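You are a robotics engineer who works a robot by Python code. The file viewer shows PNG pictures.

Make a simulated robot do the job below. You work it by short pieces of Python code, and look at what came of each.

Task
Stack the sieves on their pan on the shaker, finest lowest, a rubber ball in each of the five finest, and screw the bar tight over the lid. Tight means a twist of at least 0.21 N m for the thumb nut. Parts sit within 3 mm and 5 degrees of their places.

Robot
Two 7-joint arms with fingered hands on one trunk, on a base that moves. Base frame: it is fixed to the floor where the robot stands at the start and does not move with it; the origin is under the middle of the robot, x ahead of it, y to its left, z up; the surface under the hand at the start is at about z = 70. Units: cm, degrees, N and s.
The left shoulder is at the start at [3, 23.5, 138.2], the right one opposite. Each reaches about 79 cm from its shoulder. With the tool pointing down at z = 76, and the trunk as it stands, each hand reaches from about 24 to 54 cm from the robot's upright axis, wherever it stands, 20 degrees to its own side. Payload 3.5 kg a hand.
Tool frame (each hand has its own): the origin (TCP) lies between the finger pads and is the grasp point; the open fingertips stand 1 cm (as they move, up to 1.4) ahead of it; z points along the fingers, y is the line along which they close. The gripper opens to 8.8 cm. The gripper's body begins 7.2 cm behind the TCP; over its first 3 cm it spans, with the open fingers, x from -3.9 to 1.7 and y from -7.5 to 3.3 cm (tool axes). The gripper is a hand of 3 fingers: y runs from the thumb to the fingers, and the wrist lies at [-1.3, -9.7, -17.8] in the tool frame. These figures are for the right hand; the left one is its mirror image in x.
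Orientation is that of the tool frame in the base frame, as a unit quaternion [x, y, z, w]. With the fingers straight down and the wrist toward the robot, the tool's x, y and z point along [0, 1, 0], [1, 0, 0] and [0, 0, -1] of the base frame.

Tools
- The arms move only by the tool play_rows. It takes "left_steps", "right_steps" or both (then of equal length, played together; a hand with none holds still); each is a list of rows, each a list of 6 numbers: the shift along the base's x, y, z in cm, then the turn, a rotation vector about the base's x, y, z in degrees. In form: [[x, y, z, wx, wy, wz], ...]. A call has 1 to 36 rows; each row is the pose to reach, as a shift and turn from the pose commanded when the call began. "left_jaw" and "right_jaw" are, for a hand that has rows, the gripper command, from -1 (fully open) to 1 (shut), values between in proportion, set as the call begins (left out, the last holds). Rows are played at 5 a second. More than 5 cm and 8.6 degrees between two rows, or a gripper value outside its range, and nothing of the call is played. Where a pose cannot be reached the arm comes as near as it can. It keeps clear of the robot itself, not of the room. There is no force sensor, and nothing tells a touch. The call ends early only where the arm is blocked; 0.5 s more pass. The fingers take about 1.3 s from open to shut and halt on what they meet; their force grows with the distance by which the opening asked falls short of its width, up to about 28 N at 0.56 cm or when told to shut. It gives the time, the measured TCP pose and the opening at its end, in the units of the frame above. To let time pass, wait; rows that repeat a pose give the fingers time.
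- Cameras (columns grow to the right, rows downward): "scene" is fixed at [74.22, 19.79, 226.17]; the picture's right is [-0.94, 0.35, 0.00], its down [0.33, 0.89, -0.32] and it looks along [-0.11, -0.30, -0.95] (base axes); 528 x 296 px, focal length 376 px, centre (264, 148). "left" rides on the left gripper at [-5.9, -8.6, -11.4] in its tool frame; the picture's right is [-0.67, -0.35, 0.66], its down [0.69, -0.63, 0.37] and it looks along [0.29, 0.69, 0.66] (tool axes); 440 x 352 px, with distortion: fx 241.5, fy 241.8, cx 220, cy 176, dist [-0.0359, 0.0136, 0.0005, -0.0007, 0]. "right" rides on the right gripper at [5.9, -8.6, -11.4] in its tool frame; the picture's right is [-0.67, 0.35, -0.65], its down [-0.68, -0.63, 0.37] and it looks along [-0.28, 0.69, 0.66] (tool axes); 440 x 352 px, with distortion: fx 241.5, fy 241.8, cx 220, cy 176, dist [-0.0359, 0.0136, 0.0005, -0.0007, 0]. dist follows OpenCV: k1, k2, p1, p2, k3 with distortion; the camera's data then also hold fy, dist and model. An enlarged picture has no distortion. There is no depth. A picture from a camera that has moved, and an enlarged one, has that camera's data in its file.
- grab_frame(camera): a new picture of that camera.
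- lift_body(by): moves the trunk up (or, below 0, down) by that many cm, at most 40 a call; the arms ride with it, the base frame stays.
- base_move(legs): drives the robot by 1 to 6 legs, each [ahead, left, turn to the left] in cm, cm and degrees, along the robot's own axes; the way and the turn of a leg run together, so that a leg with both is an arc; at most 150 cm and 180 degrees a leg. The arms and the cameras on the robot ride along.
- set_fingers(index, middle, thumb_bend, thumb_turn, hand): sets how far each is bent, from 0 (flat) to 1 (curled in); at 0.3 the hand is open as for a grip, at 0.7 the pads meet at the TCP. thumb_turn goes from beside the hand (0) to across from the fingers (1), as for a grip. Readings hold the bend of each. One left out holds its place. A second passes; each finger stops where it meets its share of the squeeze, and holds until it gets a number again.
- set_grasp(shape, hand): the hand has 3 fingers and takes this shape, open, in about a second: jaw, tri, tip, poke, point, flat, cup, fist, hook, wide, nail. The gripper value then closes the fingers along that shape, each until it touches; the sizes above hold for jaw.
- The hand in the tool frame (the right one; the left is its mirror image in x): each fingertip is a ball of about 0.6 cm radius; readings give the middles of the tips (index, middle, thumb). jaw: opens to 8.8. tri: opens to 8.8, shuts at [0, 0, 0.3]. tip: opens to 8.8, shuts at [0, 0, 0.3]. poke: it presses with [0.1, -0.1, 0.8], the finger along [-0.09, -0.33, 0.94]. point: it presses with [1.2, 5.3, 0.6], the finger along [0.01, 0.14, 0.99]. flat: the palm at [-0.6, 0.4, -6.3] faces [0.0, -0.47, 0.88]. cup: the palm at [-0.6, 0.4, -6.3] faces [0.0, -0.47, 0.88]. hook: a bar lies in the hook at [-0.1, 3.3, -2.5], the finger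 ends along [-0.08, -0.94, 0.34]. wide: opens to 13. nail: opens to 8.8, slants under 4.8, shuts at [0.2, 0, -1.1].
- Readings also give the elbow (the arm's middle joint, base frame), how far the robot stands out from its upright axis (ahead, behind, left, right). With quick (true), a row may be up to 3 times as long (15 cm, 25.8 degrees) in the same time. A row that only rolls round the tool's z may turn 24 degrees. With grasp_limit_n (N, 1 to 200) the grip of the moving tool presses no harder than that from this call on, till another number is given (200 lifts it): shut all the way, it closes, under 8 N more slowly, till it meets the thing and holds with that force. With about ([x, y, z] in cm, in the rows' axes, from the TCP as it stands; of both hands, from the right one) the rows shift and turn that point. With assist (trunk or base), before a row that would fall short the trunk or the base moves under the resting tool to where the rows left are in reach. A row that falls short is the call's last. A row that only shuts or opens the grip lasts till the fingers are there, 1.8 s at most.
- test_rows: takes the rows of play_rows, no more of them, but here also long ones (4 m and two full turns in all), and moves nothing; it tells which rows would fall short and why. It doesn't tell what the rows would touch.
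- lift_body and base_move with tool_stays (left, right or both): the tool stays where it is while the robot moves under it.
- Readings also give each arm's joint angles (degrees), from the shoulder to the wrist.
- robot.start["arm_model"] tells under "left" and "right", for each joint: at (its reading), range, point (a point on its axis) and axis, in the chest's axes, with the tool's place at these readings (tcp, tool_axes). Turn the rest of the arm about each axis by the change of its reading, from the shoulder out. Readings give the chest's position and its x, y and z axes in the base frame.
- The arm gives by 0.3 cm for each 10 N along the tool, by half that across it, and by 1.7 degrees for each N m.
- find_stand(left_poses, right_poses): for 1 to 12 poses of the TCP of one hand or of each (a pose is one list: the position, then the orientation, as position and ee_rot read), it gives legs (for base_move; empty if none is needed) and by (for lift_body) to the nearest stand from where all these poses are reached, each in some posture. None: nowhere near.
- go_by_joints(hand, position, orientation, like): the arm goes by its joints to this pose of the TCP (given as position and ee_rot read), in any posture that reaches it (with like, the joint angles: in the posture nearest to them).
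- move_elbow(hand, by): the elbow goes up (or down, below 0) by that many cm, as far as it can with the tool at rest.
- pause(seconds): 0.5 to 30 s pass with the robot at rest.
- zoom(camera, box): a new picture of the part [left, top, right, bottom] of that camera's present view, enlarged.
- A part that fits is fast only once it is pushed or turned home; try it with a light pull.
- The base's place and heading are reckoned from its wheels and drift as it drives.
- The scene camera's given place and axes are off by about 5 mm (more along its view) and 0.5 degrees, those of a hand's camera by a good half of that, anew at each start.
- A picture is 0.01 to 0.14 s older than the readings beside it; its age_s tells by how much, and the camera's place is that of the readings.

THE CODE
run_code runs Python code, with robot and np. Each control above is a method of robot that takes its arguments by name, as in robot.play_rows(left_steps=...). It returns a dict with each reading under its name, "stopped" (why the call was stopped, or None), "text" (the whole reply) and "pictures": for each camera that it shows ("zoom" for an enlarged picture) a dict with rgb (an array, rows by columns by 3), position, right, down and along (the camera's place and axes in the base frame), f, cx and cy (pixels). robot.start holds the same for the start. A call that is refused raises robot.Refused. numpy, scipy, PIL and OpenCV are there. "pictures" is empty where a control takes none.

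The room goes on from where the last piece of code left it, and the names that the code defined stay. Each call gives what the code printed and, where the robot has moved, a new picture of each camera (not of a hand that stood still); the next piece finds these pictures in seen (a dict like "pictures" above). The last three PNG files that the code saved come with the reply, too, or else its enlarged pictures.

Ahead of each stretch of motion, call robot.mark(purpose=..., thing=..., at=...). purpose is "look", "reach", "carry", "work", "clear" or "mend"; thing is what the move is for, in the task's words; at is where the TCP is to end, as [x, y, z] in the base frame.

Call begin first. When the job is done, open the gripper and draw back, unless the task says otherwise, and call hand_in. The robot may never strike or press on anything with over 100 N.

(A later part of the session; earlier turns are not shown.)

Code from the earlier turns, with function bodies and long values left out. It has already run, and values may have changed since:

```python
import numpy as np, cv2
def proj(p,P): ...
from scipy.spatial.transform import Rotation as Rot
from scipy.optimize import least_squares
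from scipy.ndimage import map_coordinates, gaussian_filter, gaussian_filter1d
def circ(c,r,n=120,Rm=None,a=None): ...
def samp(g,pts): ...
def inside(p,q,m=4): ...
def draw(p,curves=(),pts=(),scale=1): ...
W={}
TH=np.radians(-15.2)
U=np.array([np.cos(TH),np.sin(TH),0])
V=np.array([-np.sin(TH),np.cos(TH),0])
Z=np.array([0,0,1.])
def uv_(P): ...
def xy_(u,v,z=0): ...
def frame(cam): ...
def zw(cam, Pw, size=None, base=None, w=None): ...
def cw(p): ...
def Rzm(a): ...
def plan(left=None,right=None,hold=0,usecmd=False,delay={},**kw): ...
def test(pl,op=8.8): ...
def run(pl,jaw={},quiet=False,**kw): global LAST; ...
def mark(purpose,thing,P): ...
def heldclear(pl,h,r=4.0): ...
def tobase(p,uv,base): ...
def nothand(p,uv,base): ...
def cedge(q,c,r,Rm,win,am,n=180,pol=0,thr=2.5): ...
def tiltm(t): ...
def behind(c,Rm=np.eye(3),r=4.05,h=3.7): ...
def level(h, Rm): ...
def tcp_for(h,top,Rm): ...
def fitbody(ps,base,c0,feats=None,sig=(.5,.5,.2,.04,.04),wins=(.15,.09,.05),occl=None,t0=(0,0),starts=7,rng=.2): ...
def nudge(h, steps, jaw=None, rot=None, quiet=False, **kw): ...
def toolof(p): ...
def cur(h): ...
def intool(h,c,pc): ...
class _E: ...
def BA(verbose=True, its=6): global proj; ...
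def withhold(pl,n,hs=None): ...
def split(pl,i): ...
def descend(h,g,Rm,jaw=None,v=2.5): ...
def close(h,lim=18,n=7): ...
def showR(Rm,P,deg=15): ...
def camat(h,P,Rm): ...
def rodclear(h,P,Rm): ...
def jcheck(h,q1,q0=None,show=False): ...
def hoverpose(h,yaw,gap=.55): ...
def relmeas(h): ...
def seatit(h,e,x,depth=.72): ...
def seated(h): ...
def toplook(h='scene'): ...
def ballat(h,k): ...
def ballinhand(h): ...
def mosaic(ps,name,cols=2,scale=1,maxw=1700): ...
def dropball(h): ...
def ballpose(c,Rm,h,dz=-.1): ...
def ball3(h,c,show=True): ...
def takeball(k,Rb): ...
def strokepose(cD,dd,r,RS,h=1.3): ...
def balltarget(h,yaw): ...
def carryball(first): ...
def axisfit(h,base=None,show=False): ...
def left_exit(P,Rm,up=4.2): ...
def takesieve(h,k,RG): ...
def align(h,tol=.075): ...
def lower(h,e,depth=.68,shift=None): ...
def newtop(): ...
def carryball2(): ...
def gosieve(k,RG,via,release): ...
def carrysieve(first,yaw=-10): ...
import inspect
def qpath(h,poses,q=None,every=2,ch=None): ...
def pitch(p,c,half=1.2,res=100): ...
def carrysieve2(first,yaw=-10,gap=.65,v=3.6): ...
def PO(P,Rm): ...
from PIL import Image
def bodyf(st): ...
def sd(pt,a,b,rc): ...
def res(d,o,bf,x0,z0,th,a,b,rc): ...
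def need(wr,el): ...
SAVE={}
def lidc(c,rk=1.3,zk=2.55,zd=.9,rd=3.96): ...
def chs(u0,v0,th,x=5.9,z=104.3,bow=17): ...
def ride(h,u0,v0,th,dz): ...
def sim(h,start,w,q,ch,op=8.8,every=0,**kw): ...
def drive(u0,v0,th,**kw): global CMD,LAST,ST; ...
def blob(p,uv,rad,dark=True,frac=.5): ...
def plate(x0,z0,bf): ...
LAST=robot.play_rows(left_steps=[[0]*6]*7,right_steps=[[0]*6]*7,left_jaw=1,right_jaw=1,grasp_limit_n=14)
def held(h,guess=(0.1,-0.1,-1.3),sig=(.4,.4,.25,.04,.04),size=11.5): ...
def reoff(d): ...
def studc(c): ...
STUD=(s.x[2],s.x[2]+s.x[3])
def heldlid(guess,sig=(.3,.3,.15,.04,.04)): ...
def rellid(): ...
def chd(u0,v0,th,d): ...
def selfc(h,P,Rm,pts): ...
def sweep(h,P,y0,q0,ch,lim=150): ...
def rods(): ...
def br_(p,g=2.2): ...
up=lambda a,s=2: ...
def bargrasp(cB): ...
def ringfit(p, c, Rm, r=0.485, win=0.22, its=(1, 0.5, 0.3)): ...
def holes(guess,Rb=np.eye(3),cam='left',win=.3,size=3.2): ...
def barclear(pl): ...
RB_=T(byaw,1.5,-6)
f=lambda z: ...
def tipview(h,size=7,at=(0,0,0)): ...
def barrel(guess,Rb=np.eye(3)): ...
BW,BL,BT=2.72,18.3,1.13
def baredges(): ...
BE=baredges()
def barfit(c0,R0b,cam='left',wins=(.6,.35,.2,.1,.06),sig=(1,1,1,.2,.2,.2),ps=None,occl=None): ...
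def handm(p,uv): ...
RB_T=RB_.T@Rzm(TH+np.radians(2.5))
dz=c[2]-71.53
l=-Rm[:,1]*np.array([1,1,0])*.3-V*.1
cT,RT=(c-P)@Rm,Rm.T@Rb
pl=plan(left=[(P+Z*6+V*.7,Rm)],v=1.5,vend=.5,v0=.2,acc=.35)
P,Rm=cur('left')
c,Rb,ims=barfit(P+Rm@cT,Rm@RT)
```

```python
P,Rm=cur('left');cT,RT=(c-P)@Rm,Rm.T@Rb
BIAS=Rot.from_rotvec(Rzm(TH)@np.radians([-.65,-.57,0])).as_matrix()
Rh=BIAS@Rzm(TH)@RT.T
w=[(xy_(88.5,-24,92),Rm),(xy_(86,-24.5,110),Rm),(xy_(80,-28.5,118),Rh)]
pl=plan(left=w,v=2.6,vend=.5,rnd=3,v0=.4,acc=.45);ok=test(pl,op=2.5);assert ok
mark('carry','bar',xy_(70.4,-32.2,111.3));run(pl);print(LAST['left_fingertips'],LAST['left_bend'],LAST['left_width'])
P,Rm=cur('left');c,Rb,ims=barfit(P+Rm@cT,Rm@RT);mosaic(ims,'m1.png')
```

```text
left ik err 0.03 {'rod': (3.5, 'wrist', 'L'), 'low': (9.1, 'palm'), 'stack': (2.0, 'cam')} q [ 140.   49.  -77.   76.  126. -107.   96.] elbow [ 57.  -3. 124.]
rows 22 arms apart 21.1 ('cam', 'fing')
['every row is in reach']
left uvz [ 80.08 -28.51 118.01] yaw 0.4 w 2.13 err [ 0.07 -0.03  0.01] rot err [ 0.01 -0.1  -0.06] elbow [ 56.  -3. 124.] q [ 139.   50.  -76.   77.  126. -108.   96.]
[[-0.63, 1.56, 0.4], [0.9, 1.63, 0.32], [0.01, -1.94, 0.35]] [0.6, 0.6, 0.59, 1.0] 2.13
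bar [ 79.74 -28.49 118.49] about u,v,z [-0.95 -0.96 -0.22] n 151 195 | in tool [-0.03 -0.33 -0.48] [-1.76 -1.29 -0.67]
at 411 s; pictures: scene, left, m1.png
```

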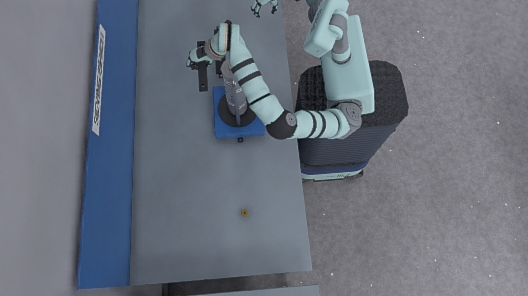

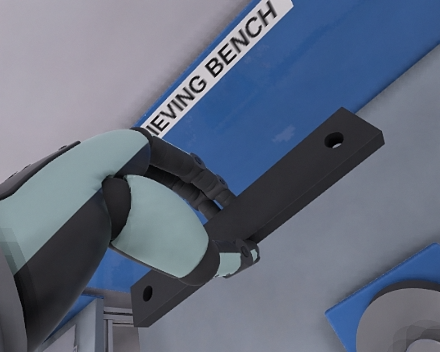

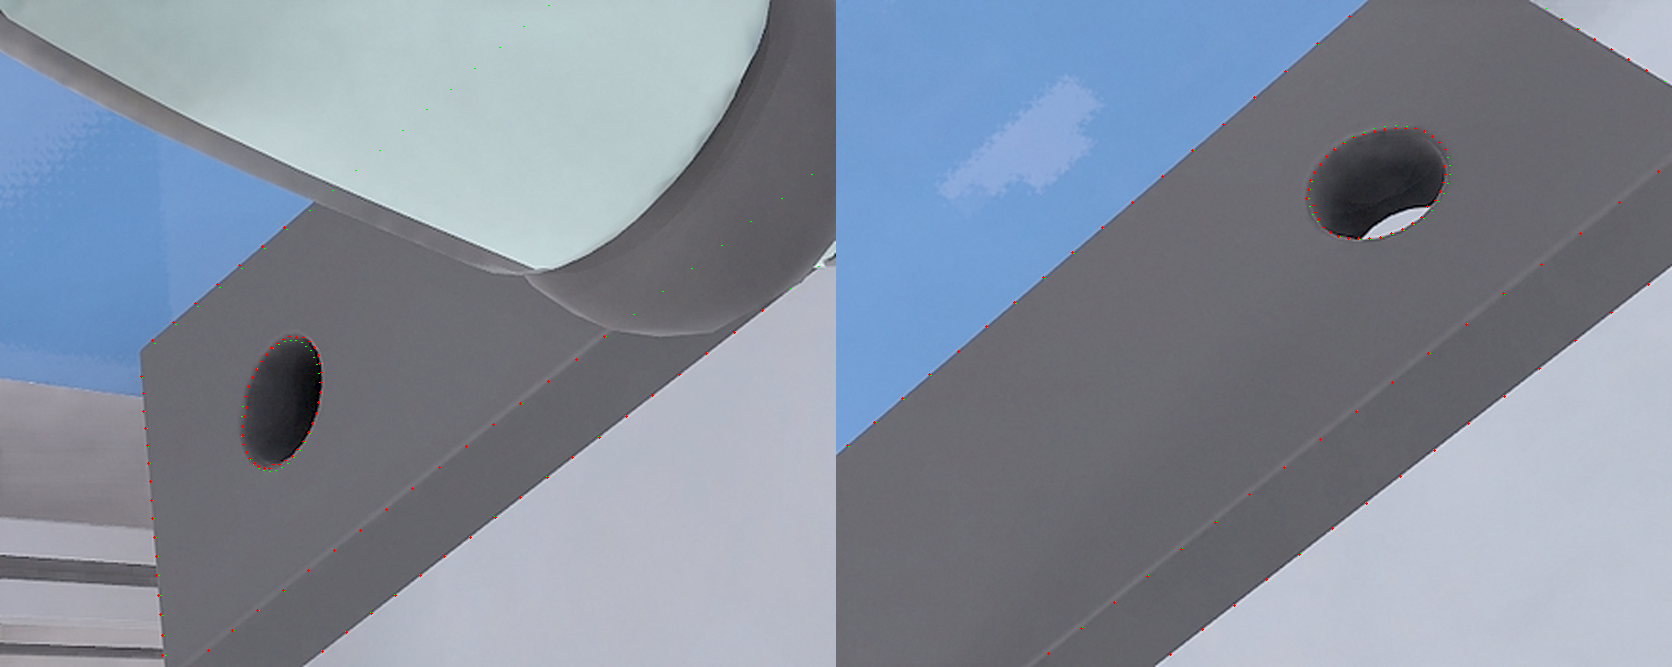

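```python
P,Rm=cur('left');cT,RT=(c-P)@Rm,Rm.T@Rb;Rh=BIAS@Rzm(TH)@RT.T
hov=np.r_[W['seat'][:2]+[-.05,0],STUD[1]+1.13+.85]-Rh@cT
pl=plan(left=[(hov+U*2.5+V*.5+Z*1.3,Rh),(hov,Rh)],v=2.2,vend=.35,rnd=2,v0=.4,acc=.45);ok=test(pl,op=2.5);assert ok
run(pl);print(LAST['left_fingertips'])
P,Rm=cur('left');c,Rb,ims=barfit(P+Rm@cT,Rm@RT,wins=(.3,.2,.1,.06));mosaic(ims,'m1.png')
base=frame('left');ims=[];PS=[]
for i in (0,1):
    st=np.r_[(W['seat']+V*7.5*(1-2*i))[:2],STUD[0]];p=zw('left',st+Z*.6,4.2,base);q=cw(p);PS.append((p,q));qq=dict(q);qq['rgb']=br_(p)
    ims.append(draw(qq,[circ(st,.4,50),circ(st,.65,60),circ(st-Z*.1,.75,60),circ(st+Z*1,.4,50)],np.zeros((0,2)),scale=1.9))
mosaic(ims,'m2.png')
```

```text
left ik err 0.03 {'rod': (5.6, 'mid', 'L'), 'low': (26.2, 'upper'), 'stack': (10.1, 'palm')} q [ 146.   52.  -79.   97.  131. -107.  115.] elbow [ 54.  -2. 126.]
rows 9 arms apart 13.7 ('cam', 'fing')
['every row is in reach']
left uvz [ 70.54 -32.24 115.12] yaw 1.0 w 2.14 err [-0.09  0.08 -0.08] rot err [-0.27  0.03  0.3 ] elbow [ 54.  -2. 126.] q [ 146.   52.  -80.   98.  131. -107.  116.]
[[-0.63, 1.56, 0.4], [0.9, 1.63, 0.32], [0.01, -1.94, 0.35]]
bar [ 70.21 -32.2  115.59] about u,v,z [-1.21 -0.51 -0.21] n 148 193 | in tool [-0.01 -0.33 -0.48] [-2.06 -1.19 -1.19]
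at 413 s; pictures: scene, left, m1.png, m2.png
```

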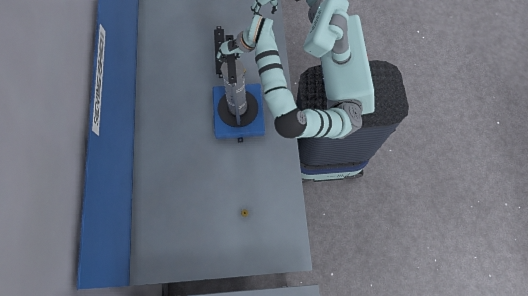

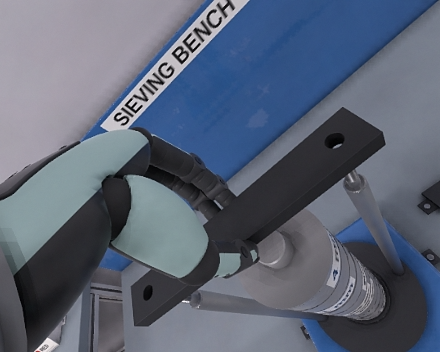

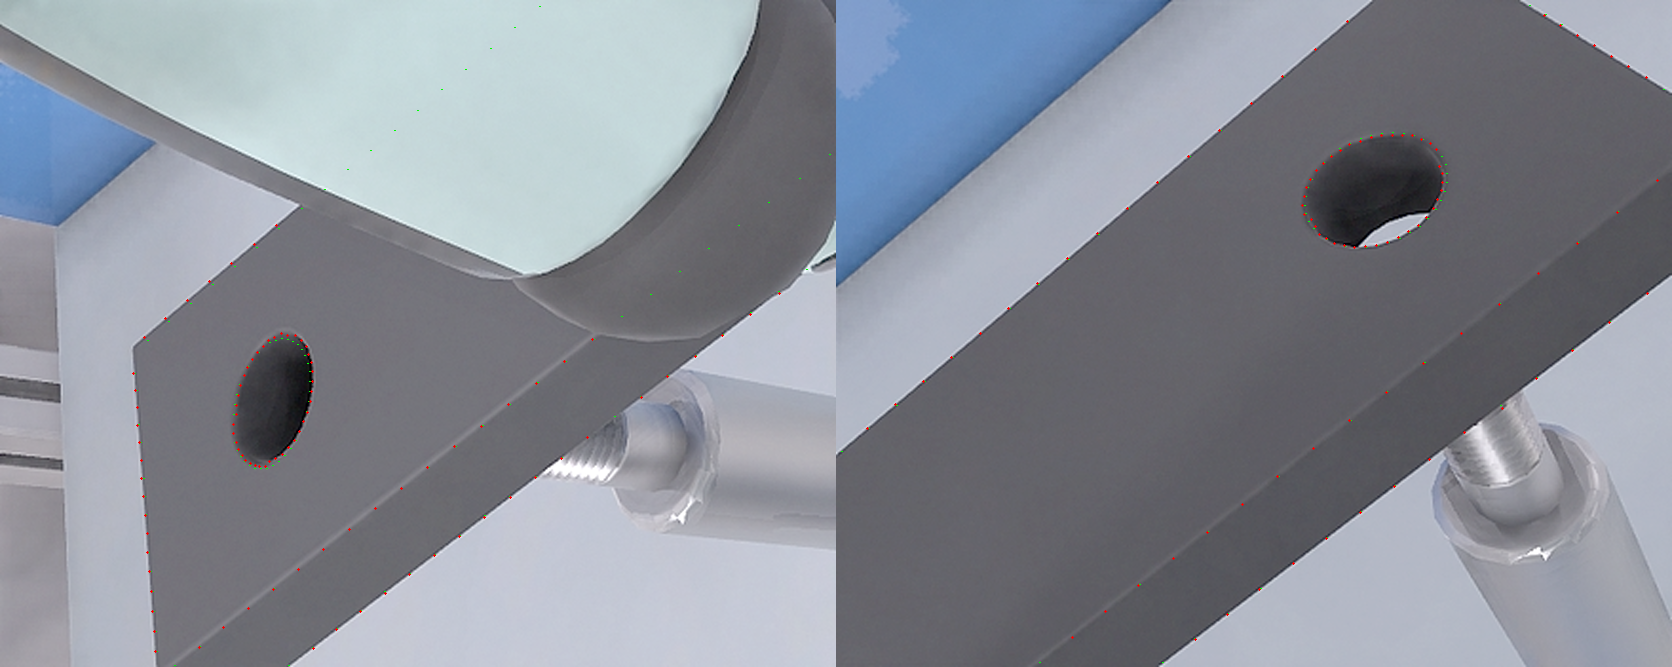

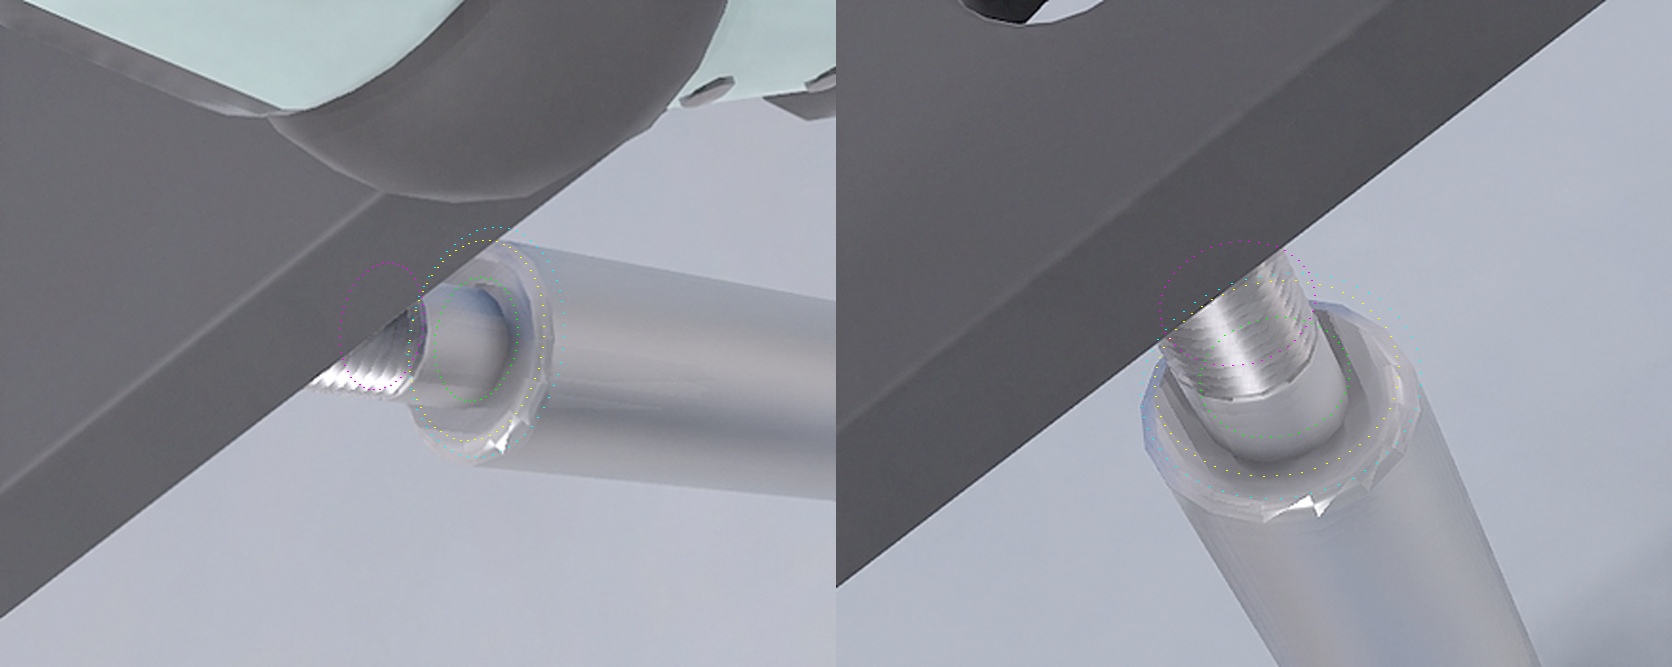

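```python
def studfit(cam='left',which=(0,1),c0=None,occl=None,show=True):
    base=frame(cam);c0=np.r_[W['seat'][:2],STUD[0]] if c0 is None else c0;x=np.zeros(4);D=[]
    for i in which:
        st=c0+V*7.5*(1-2*i);p=zw(cam,st-Z*.6,4.5 if cam!='scene' else None,base)
        if p is not None: D.append((i,p,cw(p),[gaussian_filter(p['rgb'][...,k].astype(float),.8) for k in range(3)]))
    cen=lambda x,i:c0+x[:3]+Rzm(x[3])@V*7.5*(1-2*i)
    def model(x,i,q):
        c=cen(x,i);d=q['position']-c;dh=np.linalg.norm(d[:2]);a0=np.arctan2(d[1],d[0]);al=np.arccos(.735/dh);E=[]
        for s in (1,-1): E.append(c+np.c_[np.full(30,.735*np.cos(a0+s*al)),np.full(30,.735*np.sin(a0+s*al)),np.linspace(-.3,-3.5,30)])
        for lo,hi in ((95,128),(-128,-95)):
            a=a0+np.radians(np.linspace(lo,hi,10));E.append(c+np.c_[.735*np.cos(a),.735*np.sin(a),0*a-.1])
        a=a0+np.radians(np.linspace(-60,60,24));E.append(c+np.c_[.39*np.cos(a),.39*np.sin(a),0*a])
        return E
    for wn in (.25,.12,.06):
        O=[]
        for i,p,q,g in D:
            sc=q['f']/((cen(x,i)-q['position'])@q['along'])
            for k,E in enumerate(model(x,i,q)):
                if k==4 and wn>.1: continue
                uv=proj(q,E);tg=np.gradient(uv,axis=0);tg/=np.linalg.norm(tg,axis=1)[:,None];N=np.c_[tg[:,1],-tg[:,0]];ts=np.arange(-max(2,wn*sc),max(2,wn*sc),.3)
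                G=np.linalg.norm(np.stack([np.stack([samp(gg,uv+N*(t+1))-samp(gg,uv+N*(t-1)) for t in ts],1) for gg in g],-1),axis=-1)
                j=(G*np.exp(-.5*(ts/ts.max())**2)).argmax(1);ok=(G[np.arange(len(uv)),j]>4)&(j>0)&(j<len(ts)-1)&inside(q,uv,5)
                if occl is not None: ok&=~occl(q,uv)
                O.append((i,q,k,ok,uv+N*ts[j][:,None],N))
        f=lambda x:np.concatenate([((proj(q,model(x,i,q)[k])-uv)*N).sum(1)[ok] for i,q,k,ok,uv,N in O])
        rob=lambda r:np.sign(r)*np.sqrt(np.log1p((r/max(1,wn*15))**2))
        s=least_squares(lambda x:np.r_[rob(f(x)),x/[.4,.4,.2,.006]],x,x_scale=[.1,.1,.1,.01],max_nfev=20);x=s.x
    r=f(x);print('studs',uv_(x[:3]),round(x[2],2),'yaw',round(np.degrees(x[3]),2),'n',int((np.abs(r)<1.2).sum()),len(r),'sd',np.sqrt(np.diag(np.linalg.inv(s.jac.T@s.jac))))
    ims=[]
    for i,p,q,g in D:
        qq=dict(q);qq['rgb']=br_(p);ims.append(draw(qq,[np.vstack(model(x,i,q)),circ(cen(x,i)-Z*.1,.735,60)],np.concatenate([o[4][o[3]] for o in O if o[0]==i]),scale=1.9))
    return np.array([cen(x,0),cen(x,1)]),ims
def baroccl(c,Rb,m=.12):
    K=np.array([[a*(BW/2+m),b*(BL/2+m),z] for a in (1,-1) for b in (1,-1) for z in (m,-BT-m)])@Rb.T+c
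    def o(q,uv):
        h=cv2.convexHull(proj(q,K).astype(np.float32));return np.array([cv2.pointPolygonTest(h,(float(a),float(b)),False)>=0 for a,b in uv])
    return o
S_,ims=studfit(occl=baroccl(c,Rb));mosaic(ims,'m1.png')
Hb=np.array([c+Rb@[0,7.5*s,-BT] for s in (1,-1)]);print('hole bottoms - tips',[np.r_[uv_(d),d[2]] for d in Hb-(S_+Z*3.15)])
p=zw('scene',Hb[0]);q=cw(p);q['rgb']=br_(p)
Image.fromarray(draw(q,[np.vstack([c+E@Rb.T for E in BE]),circ(S_[0],.75,60),circ(S_[0]+Z*3.15,.3,30)],np.zeros((0,2)),scale=3)).save('m2.png')
```

```text
studs [-0.1   0.11] -0.3 yaw -0.67 n 148 192 sd [0.   0.   0.01 0.  ]
hole bottoms - tips [array([-0.1 , -0.08,  0.91]), array([ 0.02, -0.08,  1.23])]
at 413 s; pictures: m1.png, m2.png
```

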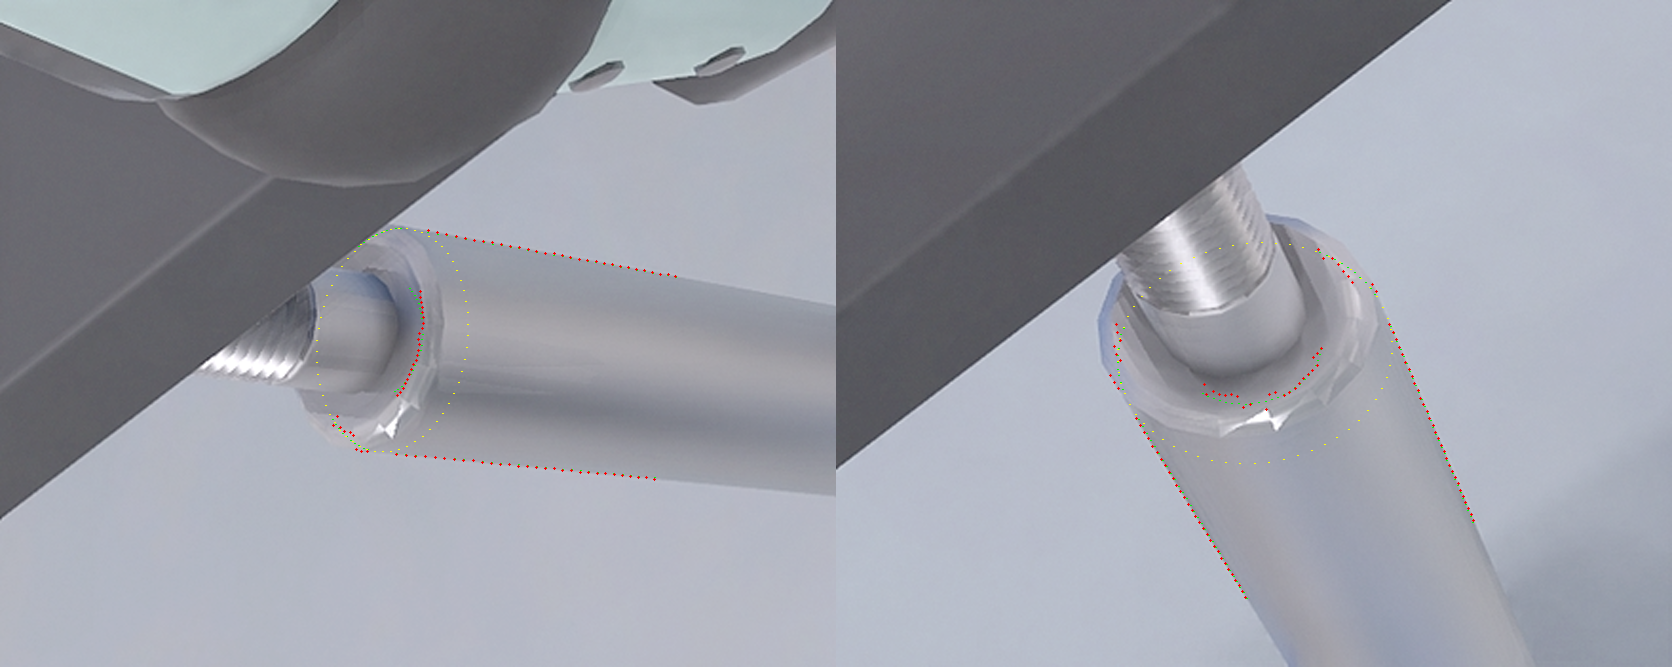

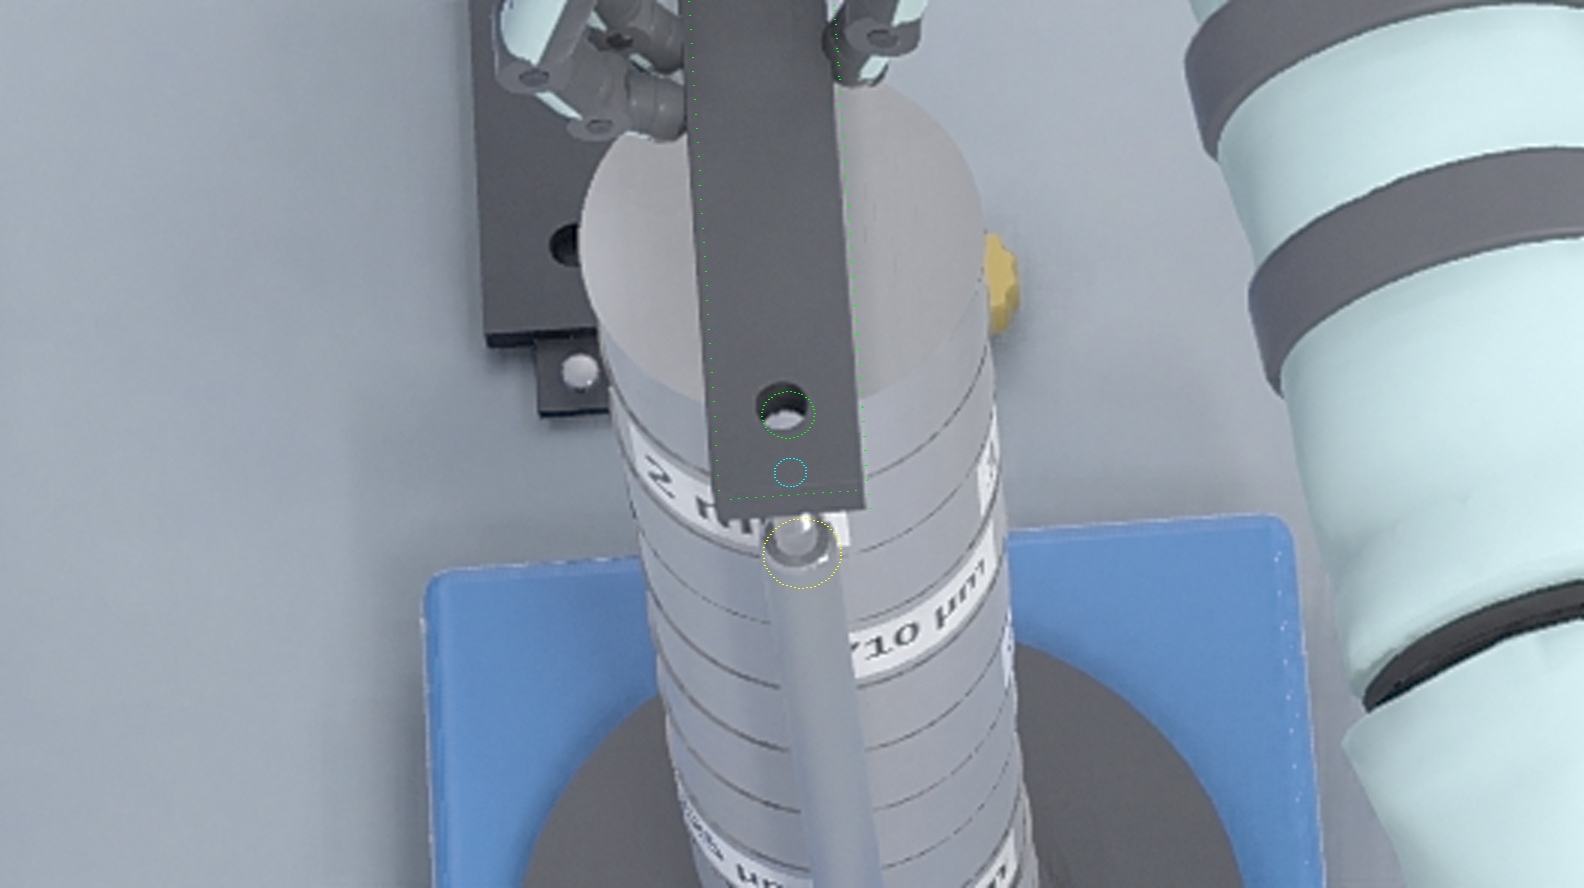

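```python
src=inspect.getsource(studfit).replace("x/[.4,.4,.2,.006]","x/[.4,.4,.04,.008]").replace("for wn in (.25,.12,.06)","for wn in (.12,.07,.05)").replace("def studfit(","def studfit2(").replace("((95,128),(-128,-95))","((100,135),(-135,-100))")
exec(src)
c0=np.r_[W['seat'][:2]+(U*-.15+V*.1)[:2],STUD[0]-.02]
S_,ims=studfit2(c0=c0,occl=baroccl(c,Rb));mosaic(ims,'m1.png')
print('hole bottoms - tips',[np.r_[uv_(d),d[2]] for d in Hb-(S_+Z*3.15)])
# by hand, from the overlay shifts
tg=[proj(PS[i][1],np.r_[(W['seat']+V*7.5*(1-2*i))[:2],STUD[0]-.1])[0]+np.array(d)/1.9 for i,d in ((0,(-6,10)),(1,(-3,21)))]
f=lambda x:np.concatenate([proj(PS[i][1],np.r_[W['seat'][:2],STUD[0]-.1]+x[:3]+Rzm(x[3])@V*7.5*(1-2*i))[0]-tg[i] for i in (0,1)])
s=least_squares(f,np.zeros(4));print(uv_(s.x[:3]),s.x[2],np.degrees(s.x[3]))
S2_=np.array([np.r_[W['seat'][:2],STUD[0]]+s.x[:3]+Rzm(s.x[3])@V*7.5*(1-2*i) for i in (0,1)]);print([np.r_[uv_(d),d[2]] for d in Hb-(S2_+Z*3.15)])
```

```text
studs [ 0.09 -0.01] 0.02 yaw -0.32 n 145 191 sd [0.   0.   0.01 0.  ]
hole bottoms - tips [array([-0.09, -0.06,  0.61]), array([-0.06, -0.06,  0.93])]
[-0.05  0.1 ] -0.029939184768974014 -0.23475071598565628
[array([-0.09, -0.07,  0.64]), array([-0.09, -0.06,  0.95])]
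at 413 s; pictures: m1.png
```

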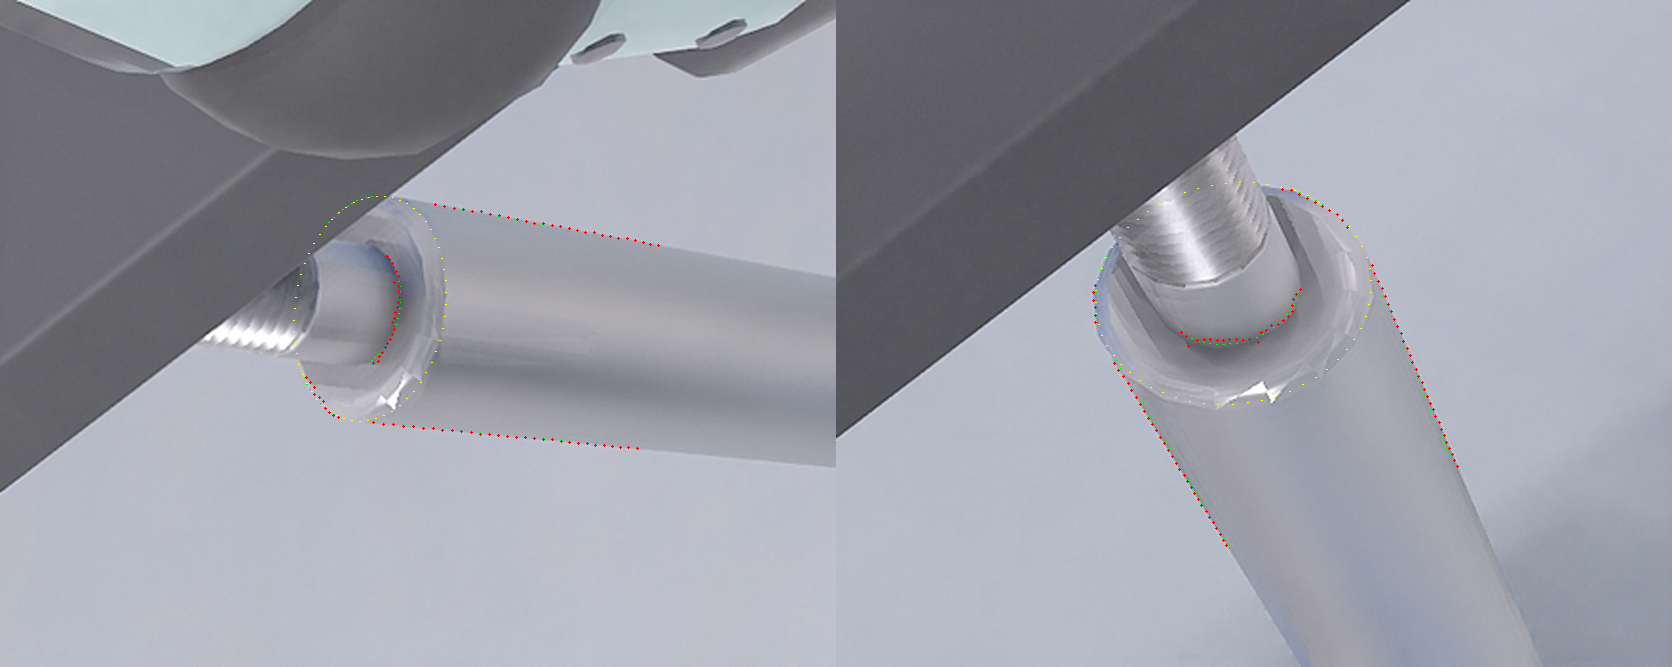

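```python
P,Rm=cur('left');cT,RT=(c-P)@Rm,Rm.T@Rb
l=U*.06+V*.06
nudge('left',[l-Z*a for a in (.15,.38,.6,.8,1.02,1.27)],rot=U*.5)
P,Rm=cur('left');c,Rb,ims=barfit(P+Rm@cT,Rm@RT,wins=(.3,.2,.1,.06));mosaic(ims,'m1.png');print(LAST['left_fingertips'])
Hb=np.array([c+Rb@[0,7.5*s,-BT] for s in (1,-1)])
S_,ims=studfit2(c0=S_.mean(0),occl=baroccl(c,Rb));print('hole bottoms - tips',[np.r_[uv_(d),d[2]] for d in Hb-(S_+Z*3.15)])
p=zw('scene',Hb[0]);Image.fromarray(up(br_(p),2)).save('m2.png')
```

```text
left uvz [ 70.7  -32.29 113.92] yaw 1.0 w 2.1 err [-0.02 -0.06 -0.01] rot err [-0.24  0.01  0.32] elbow [ 54.  -2. 126.] q [ 145.   52.  -80.  100.  130. -106.  117.]
bar [ 70.37 -32.26 114.39] about u,v,z [-0.84 -0.42 -0.51] n 147 197 | in tool [-0.01 -0.32 -0.48] [-2.21 -1.09 -1.51]
[[-0.63, 1.56, 0.4], [0.9, 1.63, 0.32], [0.01, -1.94, 0.35]]
studs [ 0.32 -0.19] -0.07 yaw 0.2 n 50 77 sd [0.   0.   0.01 0.  ]
hole bottoms - tips [array([-0.15,  0.09, -0.47]), array([-0.34,  0.09, -0.26])]
at 414 s; pictures: scene, left, m1.png, m2.png
```

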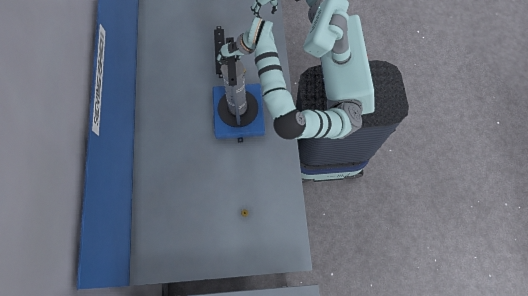

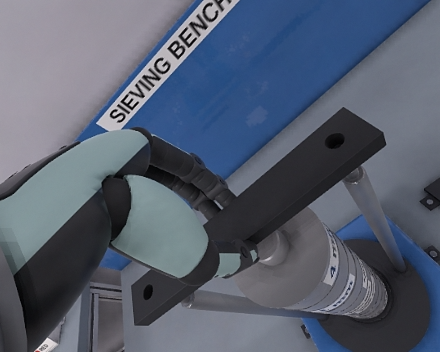

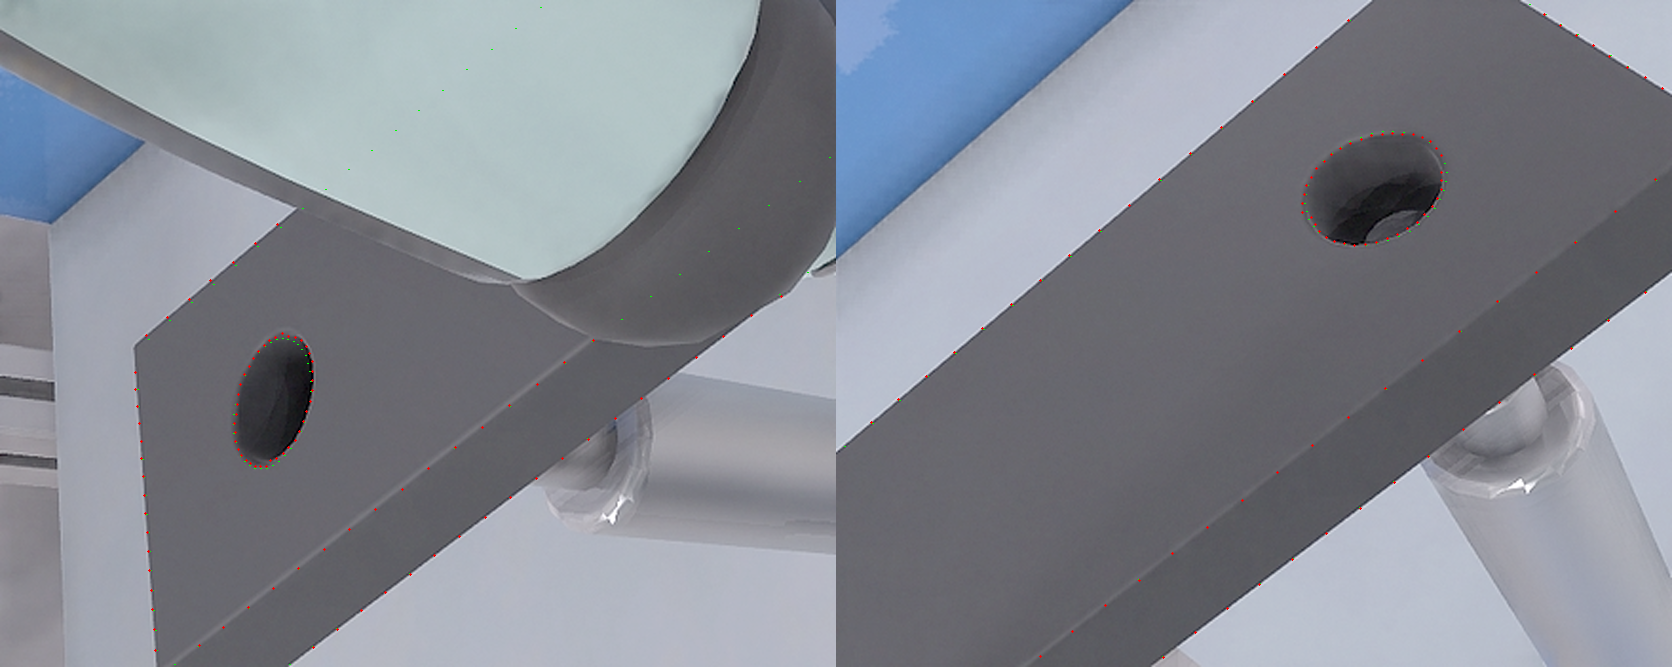

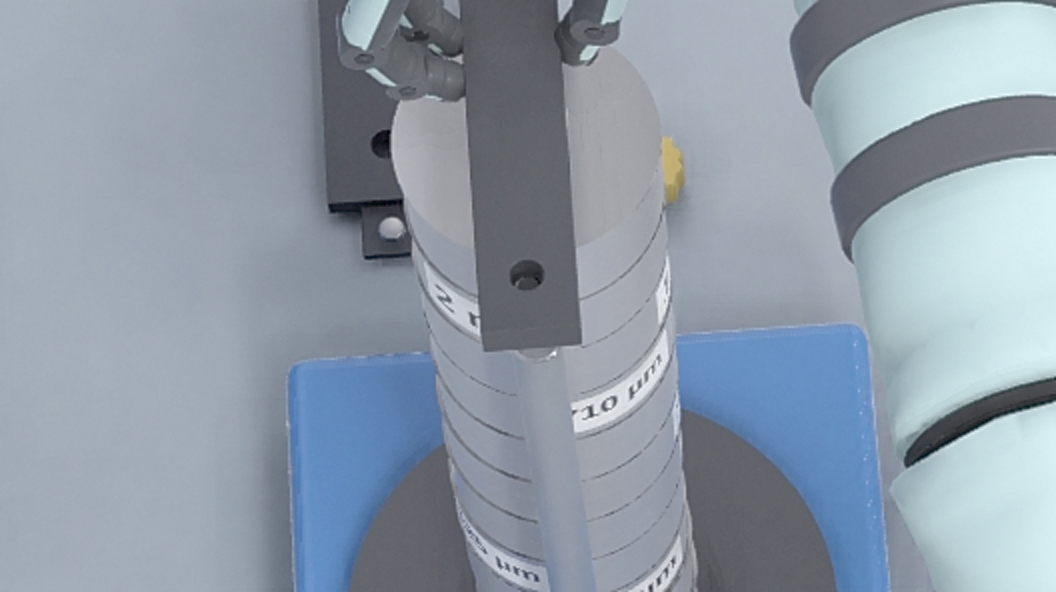

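```python
P,Rm=cur('left');cT,RT=(c-P)@Rm,Rm.T@Rb
nudge('left',[-Z*a for a in (.3,.75,1.25,1.75,2.15,2.42,2.55)])
P,Rm=cur('left');c,Rb,ims=barfit(P+Rm@cT,Rm@RT,wins=(.3,.2,.1,.06));mosaic(ims,'m1.png');print(LAST['left_fingertips'])
p=zw('scene',c);p2=zw('right',c,14);mosaic([up(br_(p),1.6)]+([up(br_(p2),1.6)] if p2 is not None else []),'m2.png')
```

```text
left uvz [ 70.62 -32.24 111.47] yaw 1.0 w 2.12 err [-0.09  0.    0.09] rot err [-0.28  0.    0.34] elbow [ 55.  -1. 126.] q [ 143.   53.  -81.  104.  126. -104.  119.]
bar [ 70.27 -32.2  111.98] about u,v,z [-0.9  -0.34 -0.56] n 116 180 | in tool [ 0.01 -0.34 -0.52] [-2.23 -0.99 -1.57]
[[-0.63, 1.56, 0.4], [0.9, 1.63, 0.32], [0.01, -1.94, 0.35]]
at 416 s; pictures: scene, left, m1.png, m2.png
```

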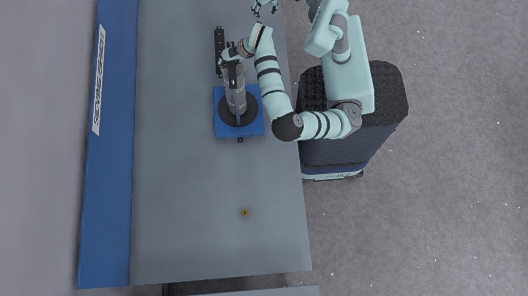

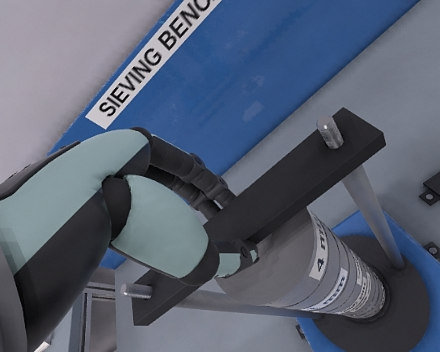

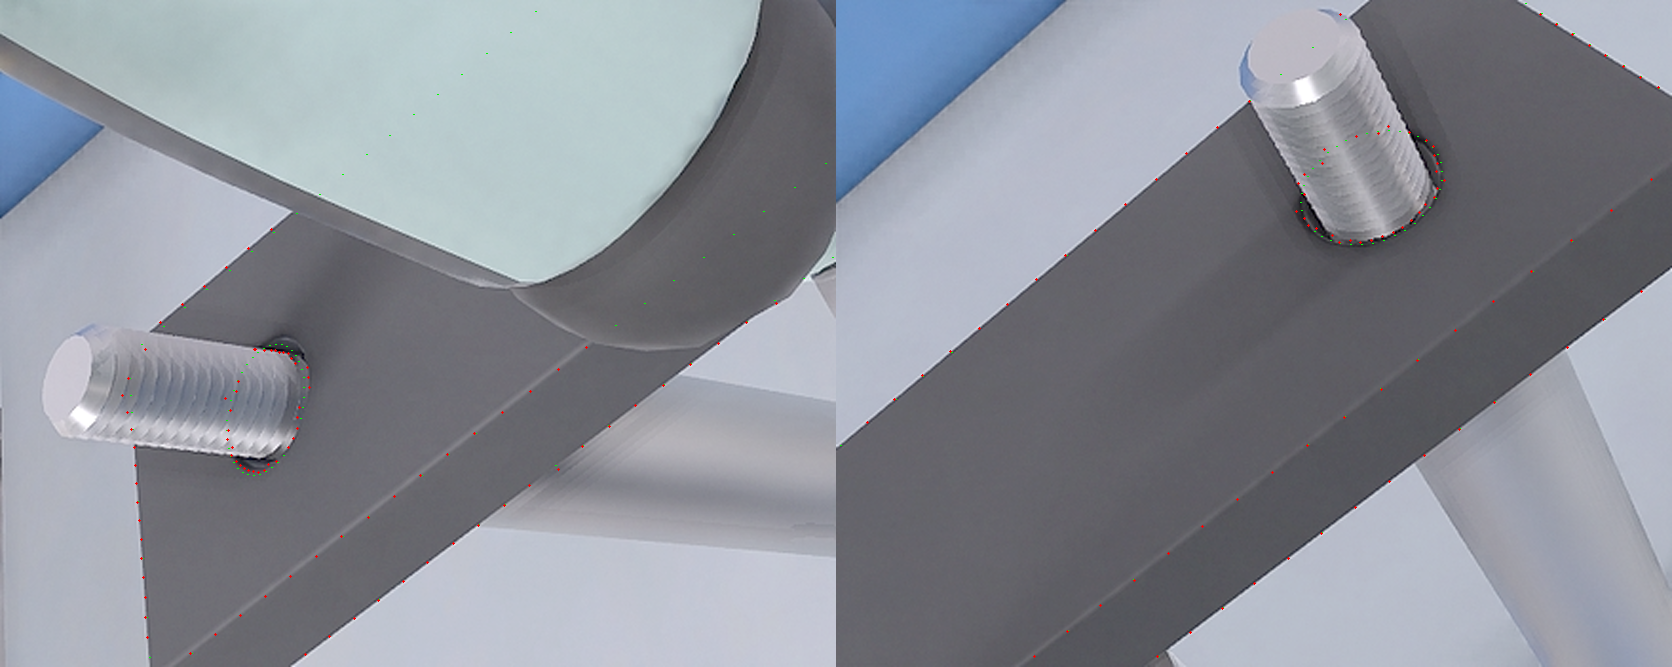

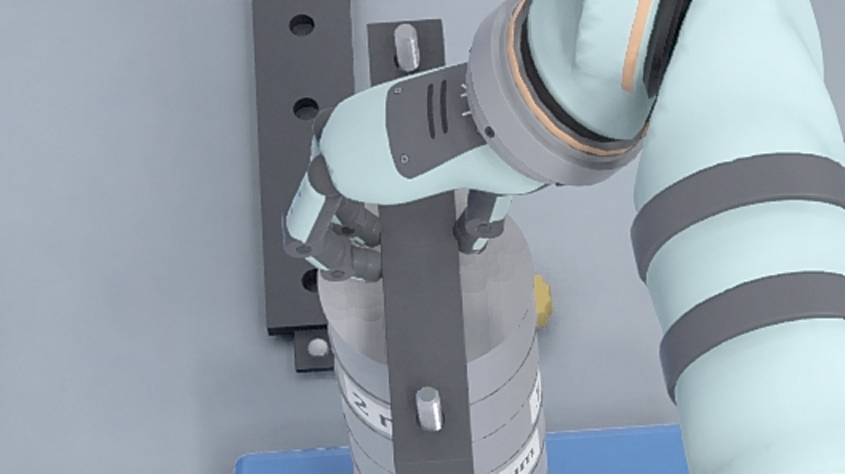

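```python
def nutpts(c,ph,Rm=np.eye(3),R=1.45,dep=.18,n=240,h=0):
    a=np.linspace(0,2*np.pi,n);r=R-dep*(.5-.5*np.cos(12*(a-ph)))
    return c+np.c_[r*np.cos(a),r*np.sin(a),0*a-h]@Rm.T
def ymask(p):
    g=p['rgb'].astype(float);return (g[...,0]+g[...,1])/2-g[...,2]-.12*g.mean(2)
def nutsil(p,q):
    m=gaussian_filter(ymask(p),.8);thr=np.percentile(m[m>15],50)*.42 if (m>15).sum()>50 else 12
    b=(m>thr).astype(np.uint8);cn=max(cv2.findContours(b,cv2.RETR_EXTERNAL,cv2.CHAIN_APPROX_NONE)[0],key=cv2.contourArea)[:,0]+.5;return cn
def hull_res(q,cn,c,R,H,Rm=np.eye(3)):
    hv=cv2.convexHull(cn.astype(np.float32))[:,0];a=np.linspace(0,2*np.pi,48,endpoint=False);D=np.c_[np.cos(a),np.sin(a)]
    uv=proj(q,np.vstack([circ(c,R,72,Rm),circ(c-Rm[:,2]*H,R,72,Rm)]));return (uv@D.T).max(0)-(hv@D.T).max(0)
for k,c0 in (('n1R2',xy_(67.5,-53.5,71.7)),('n1R',xy_(67.5,-53.5,71.7)),('n2L',W['n2']-Z*.4)):
    p,q=SAVE[k]['p'],SAVE[k]['q'];cn=nutsil(p,q)
    s=least_squares(lambda x:hull_res(q,cn,np.r_[x[:2],70.45+x[3]],x[2],x[3]),np.r_[c0[:2],1.45,1.2]);print(k,uv_(s.x[:2]),s.x[2:],np.abs(s.fun).max())
    SAVE[k]['x']=s.x
ims=[]
for k in ('n1R2','n2L'):
    x=SAVE[k]['x'];c_=np.r_[x[:2],70.45+x[3]];ims.append(draw(SAVE[k]['q'],[circ(c_,x[2],120),circ(c_-Z*x[3],x[2],120),circ(c_,.43,60)],np.zeros((0,2)),scale=1.9))
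mosaic(ims,'m1.png')
```

```text
n1R2 [ 67.24 -53.12] [1.47 1.16] 2.928946105786906
n1R [ 67.35 -53.23] [1.47 1.1 ] 1.9312231736794843
n2L [70.93 13.12] [1.44 1.12] 1.8282895791786302
at 416 s; pictures: m1.png
```

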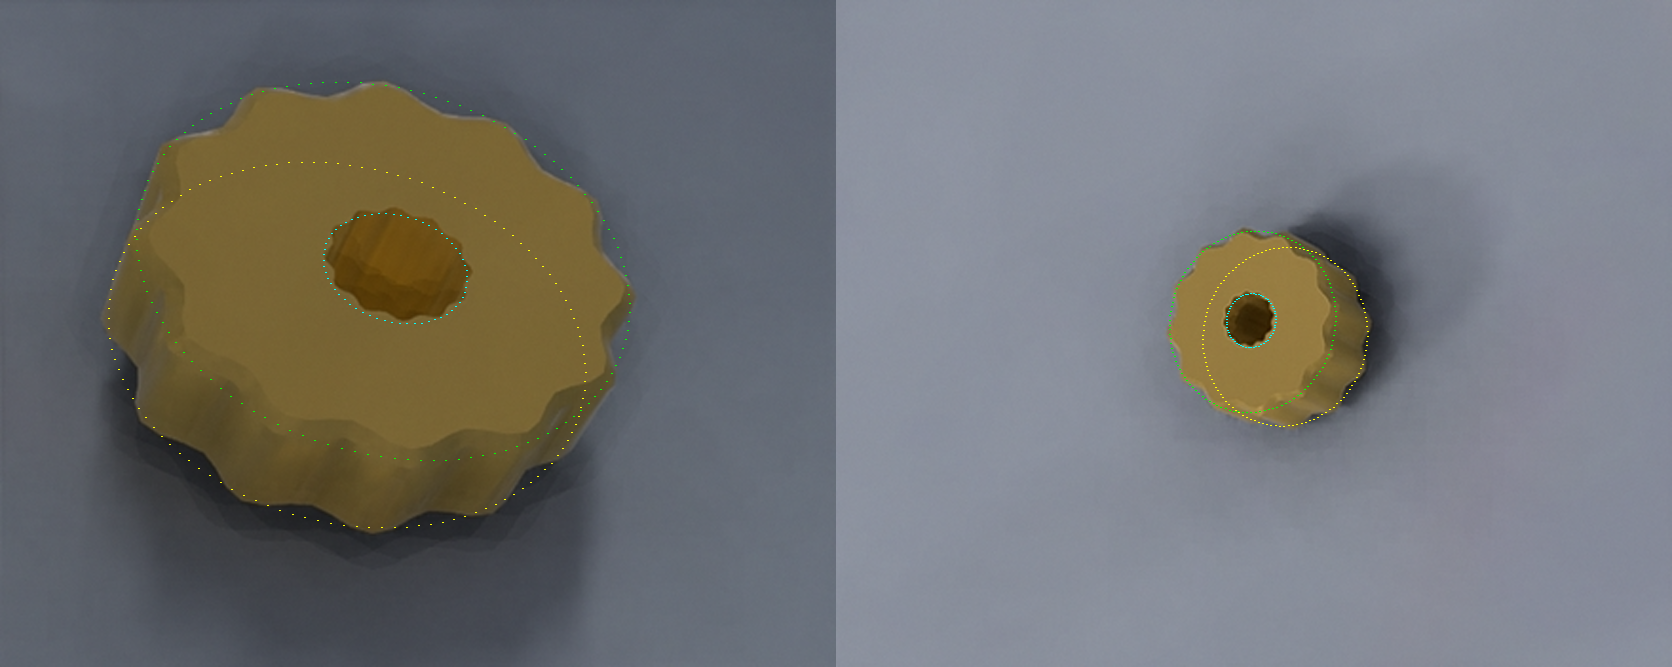

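```python
SAVE['n1R3']=dict(p=zw('right',xy_(67.3,-53.2,71.5),4));SAVE['n1R3']['q']=cw(SAVE['n1R3']['p'])
SAVE['n2S']=dict(p=zw('scene',W['n2']));SAVE['n2S']['q']=cw(SAVE['n2S']['p'])
for keys,c0 in ((('n1R2','n1R','n1R3'),xy_(67.3,-53.2,71.7)),(('n2L','n2S'),W['n2'])):
    cns=[nutsil(SAVE[k]['p'],SAVE[k]['q']) for k in keys]
    sc=[SAVE[k]['q']['f']/np.linalg.norm(c0-SAVE[k]['q']['position']) for k in keys]
    s=least_squares(lambda x:np.concatenate([hull_res(SAVE[k]['q'],cn,x[:3],x[3],x[4])/s_ for k,cn,s_ in zip(keys,cns,sc)]),np.r_[c0,1.45,1.2]);print(keys,uv_(s.x[:2]),s.x[2:],np.abs(s.fun).max())
Image.fromarray(np.hstack([up(br_(SAVE['n1R2']['p']),2),up(br_(SAVE['n1R3']['p']),2)])).save('m1.png')
```

```text
('n1R2', 'n1R', 'n1R3') [ 67.25 -53.27] [71.85  1.45  1.1 ] 0.16788547840651502
('n2L', 'n2S') [70.85 13.1 ] [71.76  1.39  1.32] 0.13558272457535575
at 416 s; pictures: m1.png
```

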